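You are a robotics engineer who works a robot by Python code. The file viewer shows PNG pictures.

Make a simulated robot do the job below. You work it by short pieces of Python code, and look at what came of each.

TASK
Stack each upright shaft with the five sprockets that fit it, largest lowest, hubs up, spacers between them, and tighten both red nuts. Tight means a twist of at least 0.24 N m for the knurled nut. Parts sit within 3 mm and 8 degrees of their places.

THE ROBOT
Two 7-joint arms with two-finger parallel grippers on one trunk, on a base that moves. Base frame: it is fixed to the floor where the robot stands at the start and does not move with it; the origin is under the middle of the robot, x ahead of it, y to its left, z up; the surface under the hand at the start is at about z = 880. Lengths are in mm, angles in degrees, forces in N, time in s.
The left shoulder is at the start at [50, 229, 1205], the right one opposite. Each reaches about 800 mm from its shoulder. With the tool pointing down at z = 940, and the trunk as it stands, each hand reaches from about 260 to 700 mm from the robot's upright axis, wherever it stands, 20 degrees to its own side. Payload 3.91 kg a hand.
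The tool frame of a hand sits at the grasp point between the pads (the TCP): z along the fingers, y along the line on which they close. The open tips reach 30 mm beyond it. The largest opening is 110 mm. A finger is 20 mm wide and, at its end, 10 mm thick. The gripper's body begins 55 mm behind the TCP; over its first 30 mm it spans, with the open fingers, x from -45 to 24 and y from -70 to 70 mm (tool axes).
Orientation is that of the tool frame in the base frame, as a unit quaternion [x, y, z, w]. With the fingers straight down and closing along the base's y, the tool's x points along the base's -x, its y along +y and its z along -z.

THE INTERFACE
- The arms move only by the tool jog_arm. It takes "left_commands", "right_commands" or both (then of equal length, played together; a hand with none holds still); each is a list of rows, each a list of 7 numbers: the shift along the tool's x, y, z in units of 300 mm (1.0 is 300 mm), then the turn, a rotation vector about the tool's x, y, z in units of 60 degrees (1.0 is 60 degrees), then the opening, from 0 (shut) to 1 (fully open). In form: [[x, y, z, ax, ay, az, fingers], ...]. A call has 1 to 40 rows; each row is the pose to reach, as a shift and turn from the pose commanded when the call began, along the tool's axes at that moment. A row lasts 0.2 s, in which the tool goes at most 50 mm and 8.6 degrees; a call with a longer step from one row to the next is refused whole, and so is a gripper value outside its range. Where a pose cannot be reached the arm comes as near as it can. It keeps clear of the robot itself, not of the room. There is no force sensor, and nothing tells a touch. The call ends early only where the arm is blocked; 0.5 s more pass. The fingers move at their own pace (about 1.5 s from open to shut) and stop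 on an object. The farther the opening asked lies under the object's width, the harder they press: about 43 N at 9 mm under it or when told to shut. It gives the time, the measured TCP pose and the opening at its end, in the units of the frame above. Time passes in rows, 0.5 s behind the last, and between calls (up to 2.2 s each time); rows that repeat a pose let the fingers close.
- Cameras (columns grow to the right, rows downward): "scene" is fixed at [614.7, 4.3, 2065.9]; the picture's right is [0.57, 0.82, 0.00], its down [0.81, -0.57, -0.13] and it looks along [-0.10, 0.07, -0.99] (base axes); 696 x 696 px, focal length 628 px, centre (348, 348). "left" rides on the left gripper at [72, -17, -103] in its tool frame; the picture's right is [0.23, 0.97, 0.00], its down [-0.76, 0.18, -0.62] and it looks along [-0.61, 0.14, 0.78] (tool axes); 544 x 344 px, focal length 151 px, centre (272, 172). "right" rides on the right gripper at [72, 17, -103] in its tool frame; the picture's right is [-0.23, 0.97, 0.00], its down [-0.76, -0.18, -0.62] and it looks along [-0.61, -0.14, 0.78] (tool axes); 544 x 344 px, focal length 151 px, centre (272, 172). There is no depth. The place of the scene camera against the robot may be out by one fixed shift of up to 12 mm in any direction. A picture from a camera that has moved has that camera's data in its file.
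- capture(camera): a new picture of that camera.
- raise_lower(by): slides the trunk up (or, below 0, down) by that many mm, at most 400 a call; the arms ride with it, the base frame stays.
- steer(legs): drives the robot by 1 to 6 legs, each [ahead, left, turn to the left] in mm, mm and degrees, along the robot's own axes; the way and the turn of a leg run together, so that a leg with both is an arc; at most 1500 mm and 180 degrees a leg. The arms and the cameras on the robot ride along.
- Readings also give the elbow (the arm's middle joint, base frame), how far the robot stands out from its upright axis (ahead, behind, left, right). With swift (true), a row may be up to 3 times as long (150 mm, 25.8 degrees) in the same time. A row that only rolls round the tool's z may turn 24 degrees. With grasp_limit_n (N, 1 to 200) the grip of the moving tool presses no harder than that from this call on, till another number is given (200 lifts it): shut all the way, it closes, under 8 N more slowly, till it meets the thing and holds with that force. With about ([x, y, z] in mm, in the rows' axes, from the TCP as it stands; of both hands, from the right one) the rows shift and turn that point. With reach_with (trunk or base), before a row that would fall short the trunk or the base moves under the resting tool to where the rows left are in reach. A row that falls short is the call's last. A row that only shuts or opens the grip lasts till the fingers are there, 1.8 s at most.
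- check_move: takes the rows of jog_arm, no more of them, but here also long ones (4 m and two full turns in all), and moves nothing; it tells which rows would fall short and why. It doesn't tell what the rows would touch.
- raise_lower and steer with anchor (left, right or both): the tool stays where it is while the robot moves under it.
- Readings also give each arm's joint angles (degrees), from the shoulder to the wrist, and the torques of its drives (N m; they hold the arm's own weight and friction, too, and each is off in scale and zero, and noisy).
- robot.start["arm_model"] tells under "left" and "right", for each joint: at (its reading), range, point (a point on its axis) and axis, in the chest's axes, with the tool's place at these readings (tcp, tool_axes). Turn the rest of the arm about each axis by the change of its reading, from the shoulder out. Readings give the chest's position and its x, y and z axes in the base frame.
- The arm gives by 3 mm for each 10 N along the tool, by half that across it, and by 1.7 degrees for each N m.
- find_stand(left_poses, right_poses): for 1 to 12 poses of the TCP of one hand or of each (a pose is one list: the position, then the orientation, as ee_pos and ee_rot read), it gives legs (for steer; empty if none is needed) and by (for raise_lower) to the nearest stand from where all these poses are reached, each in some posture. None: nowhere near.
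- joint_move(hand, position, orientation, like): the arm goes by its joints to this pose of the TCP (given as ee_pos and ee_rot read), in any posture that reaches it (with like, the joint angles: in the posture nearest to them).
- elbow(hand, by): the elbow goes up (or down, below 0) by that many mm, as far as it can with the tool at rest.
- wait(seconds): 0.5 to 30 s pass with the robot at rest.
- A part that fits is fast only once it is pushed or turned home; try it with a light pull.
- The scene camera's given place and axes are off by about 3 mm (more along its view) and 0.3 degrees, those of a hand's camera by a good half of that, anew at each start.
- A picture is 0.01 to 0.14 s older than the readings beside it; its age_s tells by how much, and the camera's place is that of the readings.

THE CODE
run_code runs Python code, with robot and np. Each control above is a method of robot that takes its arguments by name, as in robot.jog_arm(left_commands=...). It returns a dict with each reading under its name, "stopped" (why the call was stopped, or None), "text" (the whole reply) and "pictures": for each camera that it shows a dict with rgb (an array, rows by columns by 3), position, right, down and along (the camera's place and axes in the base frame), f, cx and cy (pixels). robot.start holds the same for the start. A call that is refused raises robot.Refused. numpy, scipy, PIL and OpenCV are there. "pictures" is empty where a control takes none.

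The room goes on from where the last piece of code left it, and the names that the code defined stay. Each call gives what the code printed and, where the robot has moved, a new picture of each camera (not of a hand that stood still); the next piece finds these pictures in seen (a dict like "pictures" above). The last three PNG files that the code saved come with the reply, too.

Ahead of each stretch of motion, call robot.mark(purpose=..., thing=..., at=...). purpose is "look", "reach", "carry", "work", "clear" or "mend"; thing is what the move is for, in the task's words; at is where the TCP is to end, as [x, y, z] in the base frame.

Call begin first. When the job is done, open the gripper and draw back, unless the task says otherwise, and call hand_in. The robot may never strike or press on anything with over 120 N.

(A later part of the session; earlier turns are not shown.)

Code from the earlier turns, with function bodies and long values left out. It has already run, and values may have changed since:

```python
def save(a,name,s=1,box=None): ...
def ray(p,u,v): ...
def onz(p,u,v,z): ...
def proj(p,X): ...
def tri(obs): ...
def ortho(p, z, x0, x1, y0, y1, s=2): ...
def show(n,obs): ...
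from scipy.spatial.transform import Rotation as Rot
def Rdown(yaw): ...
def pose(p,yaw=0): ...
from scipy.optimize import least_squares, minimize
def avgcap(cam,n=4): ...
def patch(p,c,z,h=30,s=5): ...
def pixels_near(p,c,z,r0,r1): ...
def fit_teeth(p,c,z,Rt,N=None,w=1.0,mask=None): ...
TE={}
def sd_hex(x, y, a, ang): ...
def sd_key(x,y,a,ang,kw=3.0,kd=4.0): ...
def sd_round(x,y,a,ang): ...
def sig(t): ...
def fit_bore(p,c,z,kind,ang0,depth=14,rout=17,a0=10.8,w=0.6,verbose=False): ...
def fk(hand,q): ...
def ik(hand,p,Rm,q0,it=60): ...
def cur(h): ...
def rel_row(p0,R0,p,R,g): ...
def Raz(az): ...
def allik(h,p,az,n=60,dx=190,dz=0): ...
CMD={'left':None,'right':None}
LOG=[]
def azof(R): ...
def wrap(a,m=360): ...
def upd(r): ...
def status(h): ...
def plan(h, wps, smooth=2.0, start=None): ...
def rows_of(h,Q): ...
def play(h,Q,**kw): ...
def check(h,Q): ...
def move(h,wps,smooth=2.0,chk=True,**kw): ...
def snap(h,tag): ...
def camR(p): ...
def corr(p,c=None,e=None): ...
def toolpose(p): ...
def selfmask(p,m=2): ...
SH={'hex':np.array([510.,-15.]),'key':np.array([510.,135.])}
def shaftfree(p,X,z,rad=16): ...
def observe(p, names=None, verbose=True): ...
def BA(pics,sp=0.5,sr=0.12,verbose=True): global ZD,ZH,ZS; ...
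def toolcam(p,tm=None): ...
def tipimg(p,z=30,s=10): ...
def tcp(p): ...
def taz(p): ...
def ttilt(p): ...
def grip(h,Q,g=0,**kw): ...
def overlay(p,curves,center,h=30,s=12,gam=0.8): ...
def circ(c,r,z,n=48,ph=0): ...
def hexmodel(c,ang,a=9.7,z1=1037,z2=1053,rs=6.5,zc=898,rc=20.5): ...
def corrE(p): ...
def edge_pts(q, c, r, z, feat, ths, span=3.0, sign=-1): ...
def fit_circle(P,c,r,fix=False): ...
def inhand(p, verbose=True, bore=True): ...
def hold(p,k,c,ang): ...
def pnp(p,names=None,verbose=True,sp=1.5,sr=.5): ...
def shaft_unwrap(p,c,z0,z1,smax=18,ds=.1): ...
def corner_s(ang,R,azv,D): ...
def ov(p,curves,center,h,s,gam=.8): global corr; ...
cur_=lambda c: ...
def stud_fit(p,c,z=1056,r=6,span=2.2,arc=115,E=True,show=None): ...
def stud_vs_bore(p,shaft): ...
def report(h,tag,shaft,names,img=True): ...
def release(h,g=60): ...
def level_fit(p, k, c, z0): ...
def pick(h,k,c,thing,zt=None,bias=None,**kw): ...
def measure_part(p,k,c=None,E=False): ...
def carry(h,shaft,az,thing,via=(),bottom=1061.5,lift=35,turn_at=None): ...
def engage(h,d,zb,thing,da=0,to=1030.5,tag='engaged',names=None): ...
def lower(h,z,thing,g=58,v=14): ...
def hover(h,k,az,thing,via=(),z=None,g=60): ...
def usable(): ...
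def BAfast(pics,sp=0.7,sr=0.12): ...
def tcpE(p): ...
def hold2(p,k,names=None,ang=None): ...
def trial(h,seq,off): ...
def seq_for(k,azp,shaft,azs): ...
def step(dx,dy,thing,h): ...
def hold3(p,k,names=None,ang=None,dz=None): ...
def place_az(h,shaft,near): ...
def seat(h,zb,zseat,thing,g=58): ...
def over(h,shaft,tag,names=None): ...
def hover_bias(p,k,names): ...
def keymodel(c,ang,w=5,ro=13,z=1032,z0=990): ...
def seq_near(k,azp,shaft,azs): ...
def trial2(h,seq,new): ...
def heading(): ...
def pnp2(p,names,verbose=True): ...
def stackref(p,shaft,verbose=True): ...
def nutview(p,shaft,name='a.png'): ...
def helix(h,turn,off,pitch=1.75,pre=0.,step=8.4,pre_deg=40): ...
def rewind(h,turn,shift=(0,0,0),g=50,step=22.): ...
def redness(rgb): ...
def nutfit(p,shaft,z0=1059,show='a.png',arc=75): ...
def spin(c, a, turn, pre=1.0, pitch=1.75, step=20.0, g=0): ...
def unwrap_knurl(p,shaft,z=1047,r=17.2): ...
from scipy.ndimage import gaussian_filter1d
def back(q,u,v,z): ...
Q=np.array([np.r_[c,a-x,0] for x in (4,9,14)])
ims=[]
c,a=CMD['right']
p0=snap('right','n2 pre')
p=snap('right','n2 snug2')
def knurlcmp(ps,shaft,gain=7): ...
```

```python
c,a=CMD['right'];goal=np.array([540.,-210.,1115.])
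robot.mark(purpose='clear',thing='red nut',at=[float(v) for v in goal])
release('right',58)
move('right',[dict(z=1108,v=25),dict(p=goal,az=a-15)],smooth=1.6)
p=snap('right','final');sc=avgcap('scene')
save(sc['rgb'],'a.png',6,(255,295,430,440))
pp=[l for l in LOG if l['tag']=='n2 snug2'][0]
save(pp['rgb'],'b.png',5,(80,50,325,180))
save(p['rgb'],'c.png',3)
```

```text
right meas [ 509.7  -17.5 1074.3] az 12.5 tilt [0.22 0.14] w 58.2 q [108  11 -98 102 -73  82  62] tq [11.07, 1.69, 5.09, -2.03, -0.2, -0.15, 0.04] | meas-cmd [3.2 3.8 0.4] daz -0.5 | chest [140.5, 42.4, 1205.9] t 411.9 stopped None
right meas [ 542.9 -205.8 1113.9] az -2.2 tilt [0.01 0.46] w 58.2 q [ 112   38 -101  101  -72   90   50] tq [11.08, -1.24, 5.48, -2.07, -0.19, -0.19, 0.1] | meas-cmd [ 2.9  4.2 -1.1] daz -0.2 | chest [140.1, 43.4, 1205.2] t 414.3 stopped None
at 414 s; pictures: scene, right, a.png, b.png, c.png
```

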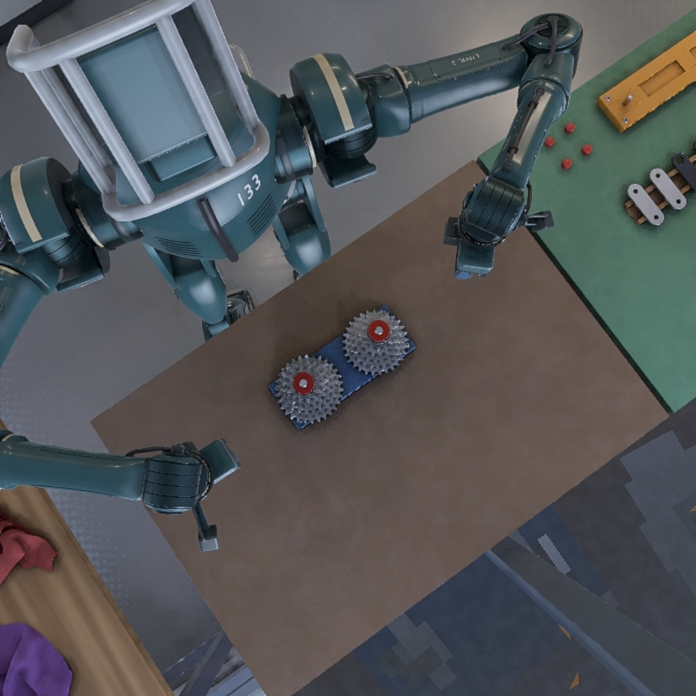

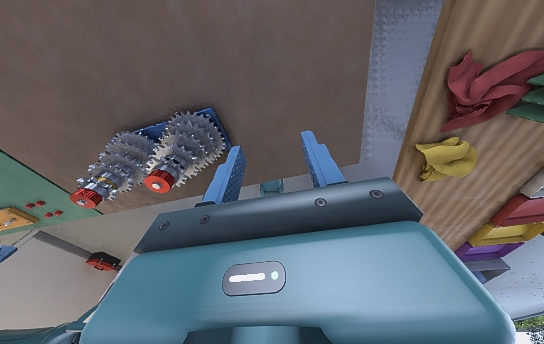

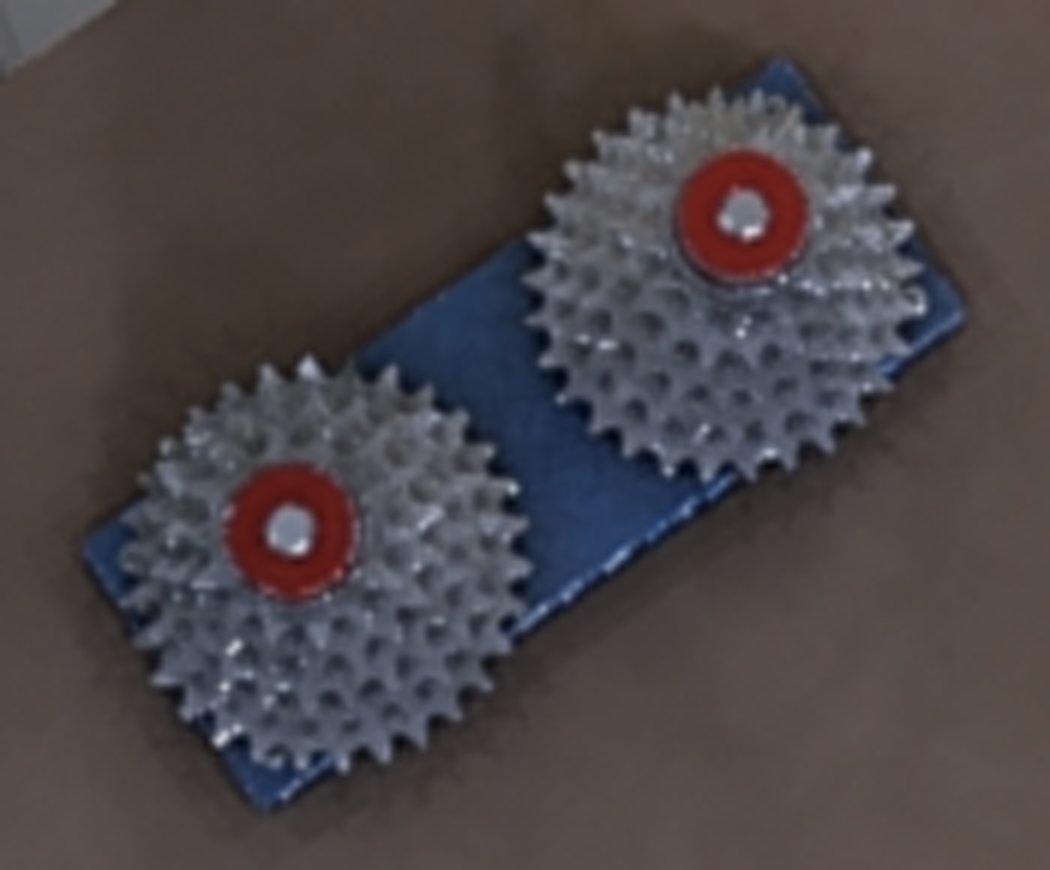

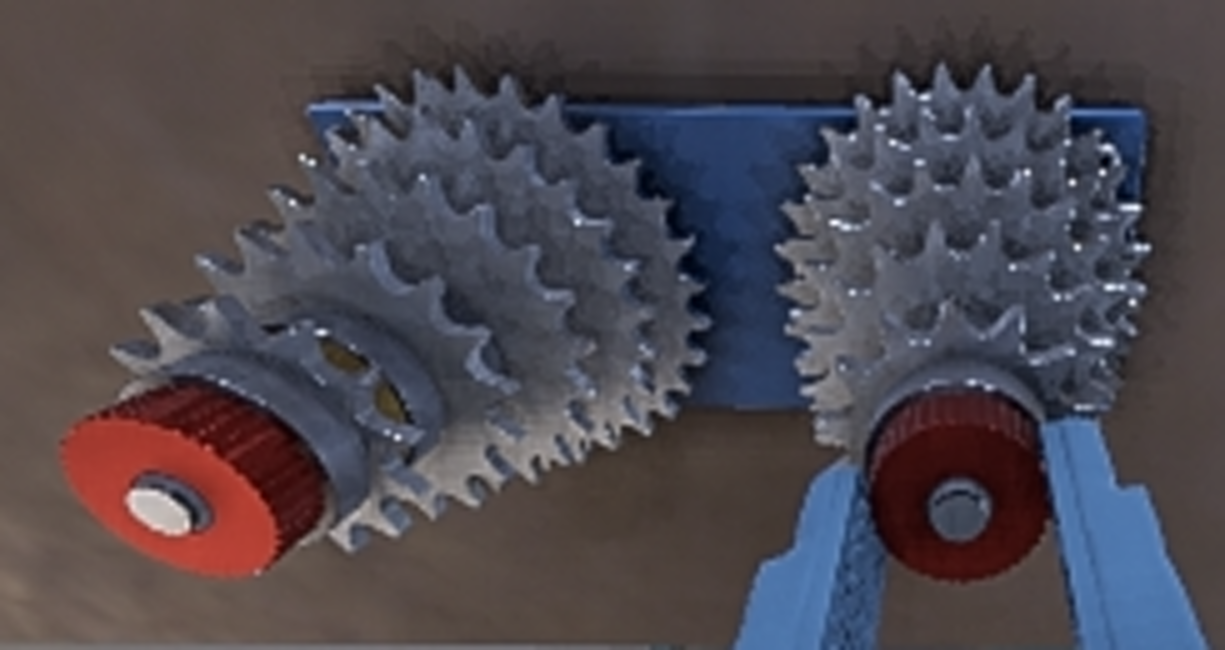

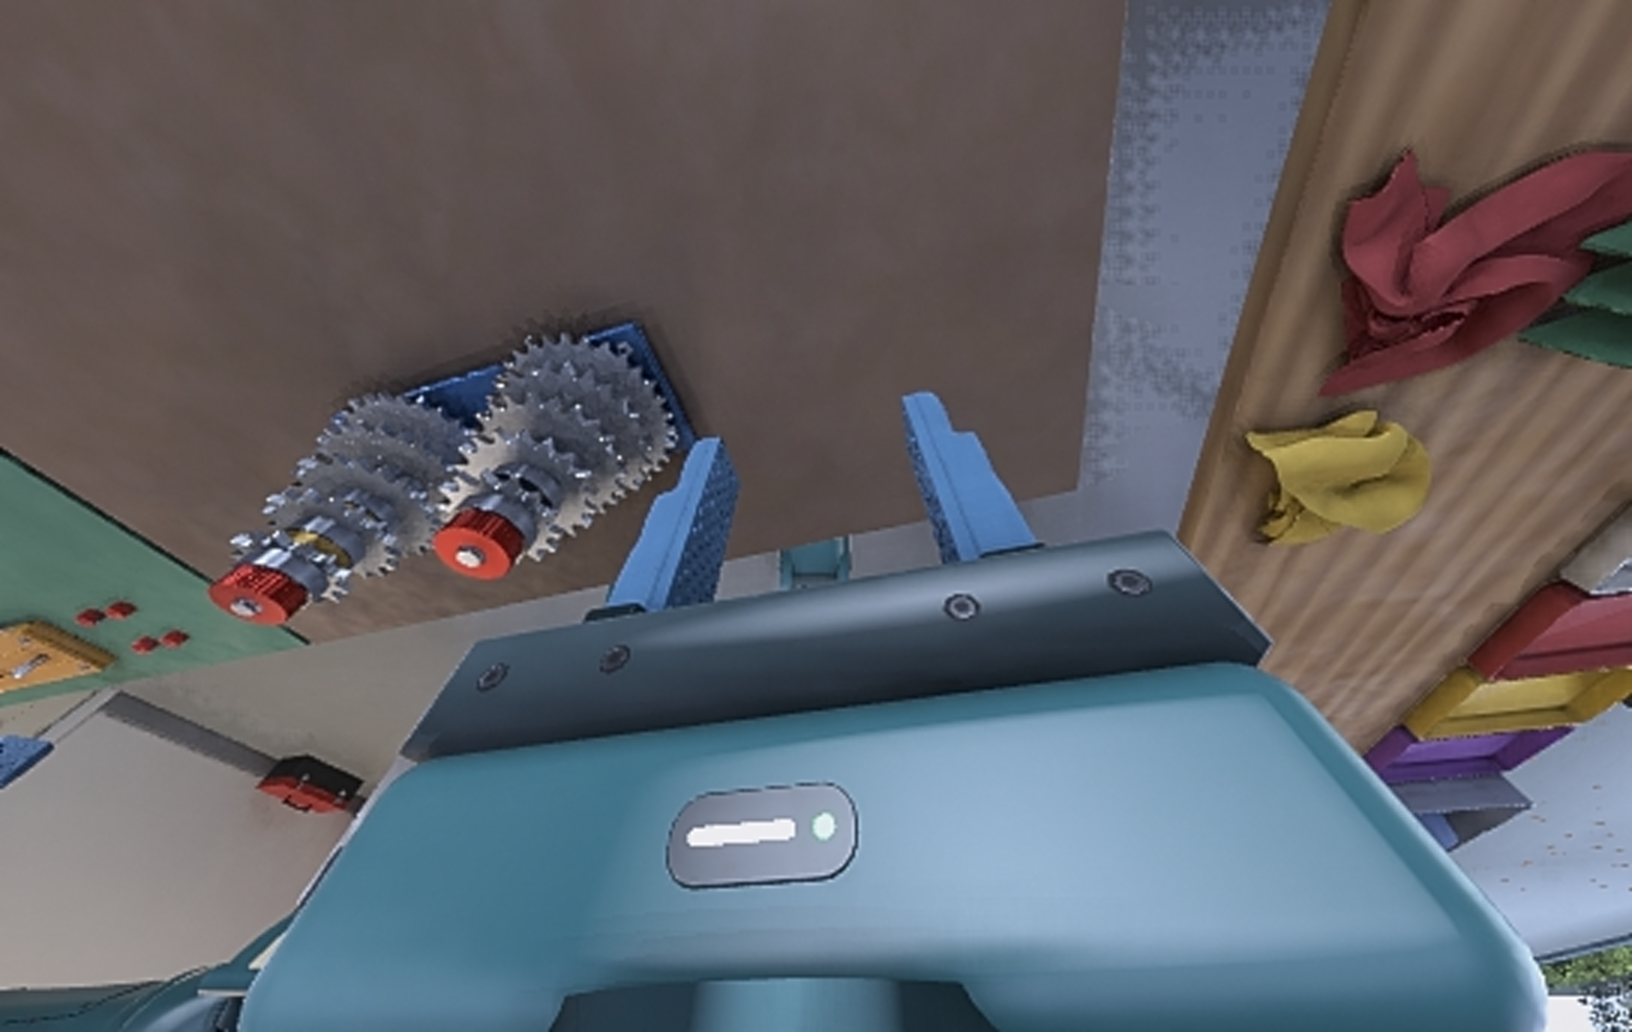

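```python
import cv2
def relrot(pa,pb):
    A,B=[cv2.cvtColor(x['rgb'],cv2.COLOR_RGB2GRAY) for x in (pa,pb)]
    M=~(selfmask(pa,6).astype(bool)) if selfmask(pa,6)[300,272] else selfmask(pa,6).astype(bool)
    M=M.copy();M[40:215,215:395]=False
    if pa['hand']=='left': M[150:,420:]=False
    pts=cv2.goodFeaturesToTrack(A,300,.01,4,mask=M.astype(np.uint8))
    nx,st,er=cv2.calcOpticalFlowPyrLK(A,B,pts,None,winSize=(15,15),maxLevel=2);ok=st[:,0]==1
    qa=corr(pa)
    def rays(u):
        d=qa['along']+np.outer((u[:,0]+.5-qa['cx'])/qa['f'],qa['right'])+np.outer((u[:,1]+.5-qa['cy'])/qa['f'],qa['down']);return d/np.linalg.norm(d,axis=1)[:,None]
    a,b=rays(pts[ok,0]),rays(nx[ok,0])
    o=least_squares(lambda x:(Rot.from_rotvec(np.radians(x)).apply(b)-a).ravel()*150,[0,0,0],loss='cauchy',f_scale=.15)
    return np.round(o.x,2),int(ok.sum()),round(float(np.median(np.abs(o.fun))),2)
L_={l['tag']:l for l in LOG}
for x,y in [('n1 stroke4a','n1 stroke6a'),('n1 stroke5b','n1 snug'),('n1 stroke4b','n1 stroke5c'),('n1 stroke2','n1 stroke3')]:
    print(x,'->',y,'cmd',L_[x]['cmd'][1],L_[y]['cmd'][1],'taz %.2f %.2f'%(taz(L_[x]),taz(L_[y])),relrot(L_[x],L_[y]))
for s in ('key','hex'):
    pass
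p['E']=np.zeros(6)
cv=[]
for s,ks in (('key','K'),('hex','H')):
    cv+=[(circ(SH[s],TE[ks+str(i+1)]['R']+2.5,908.3+30*i),(255,255,0)) for i in range(5)]+[(circ(SH[s],18,1052.7),(0,255,255))]
q=corr(p);im=cv2.resize(p['rgb'][95:220,55:245],None,fx=7,fy=7,interpolation=cv2.INTER_CUBIC)
for C,col in cv:
    uv=(proj(q,C)-[55,95])*7;cv2.polylines(im,[uv.round().astype(np.int32)],True,col,1,cv2.LINE_AA)
save(im,'a.png')
```

```text
n1 stroke4a -> n1 stroke6a cmd 36.0 36.0 taz 36.06 36.64 (array([ 0.03, -0.23,  0.76]), 105, 0.29)
n1 stroke5b -> n1 snug cmd 22.0 22.0 taz 22.08 22.88 (array([-0.15, -0.01,  0.52]), 109, 0.21)
n1 stroke4b -> n1 stroke5c cmd -72.0 -72.0 taz -71.93 -71.91 (array([ 0.13, -0.04, -0.25]), 198, 0.1)
n1 stroke2 -> n1 stroke3 cmd -72.0 -72.0 taz -71.99 -71.65 (array([ 0.17, -0.1 ,  0.23]), 185, 0.16)
at 414 s; pictures: a.png
```

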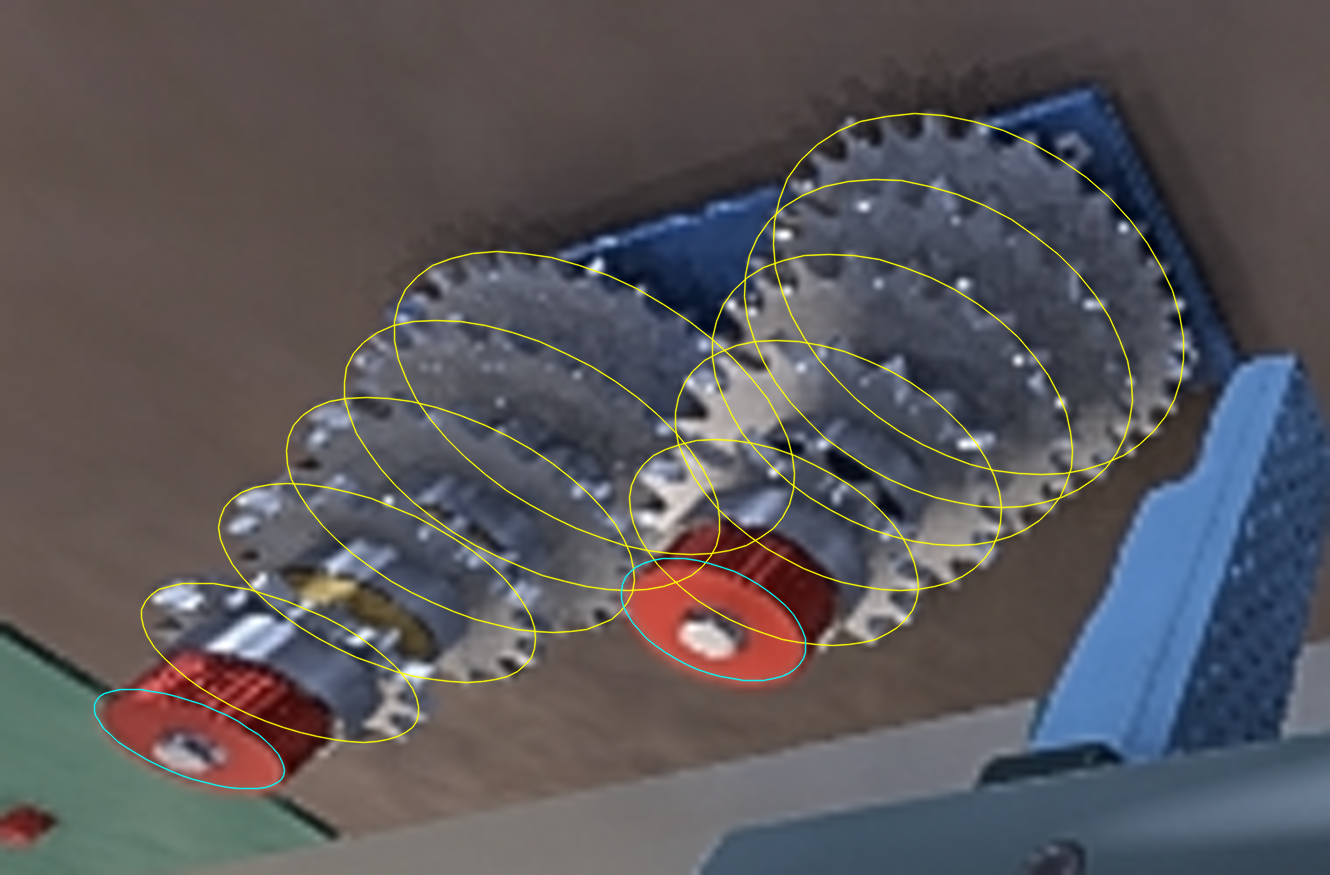

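Request:
hand_in()

```text
Handed in.
```

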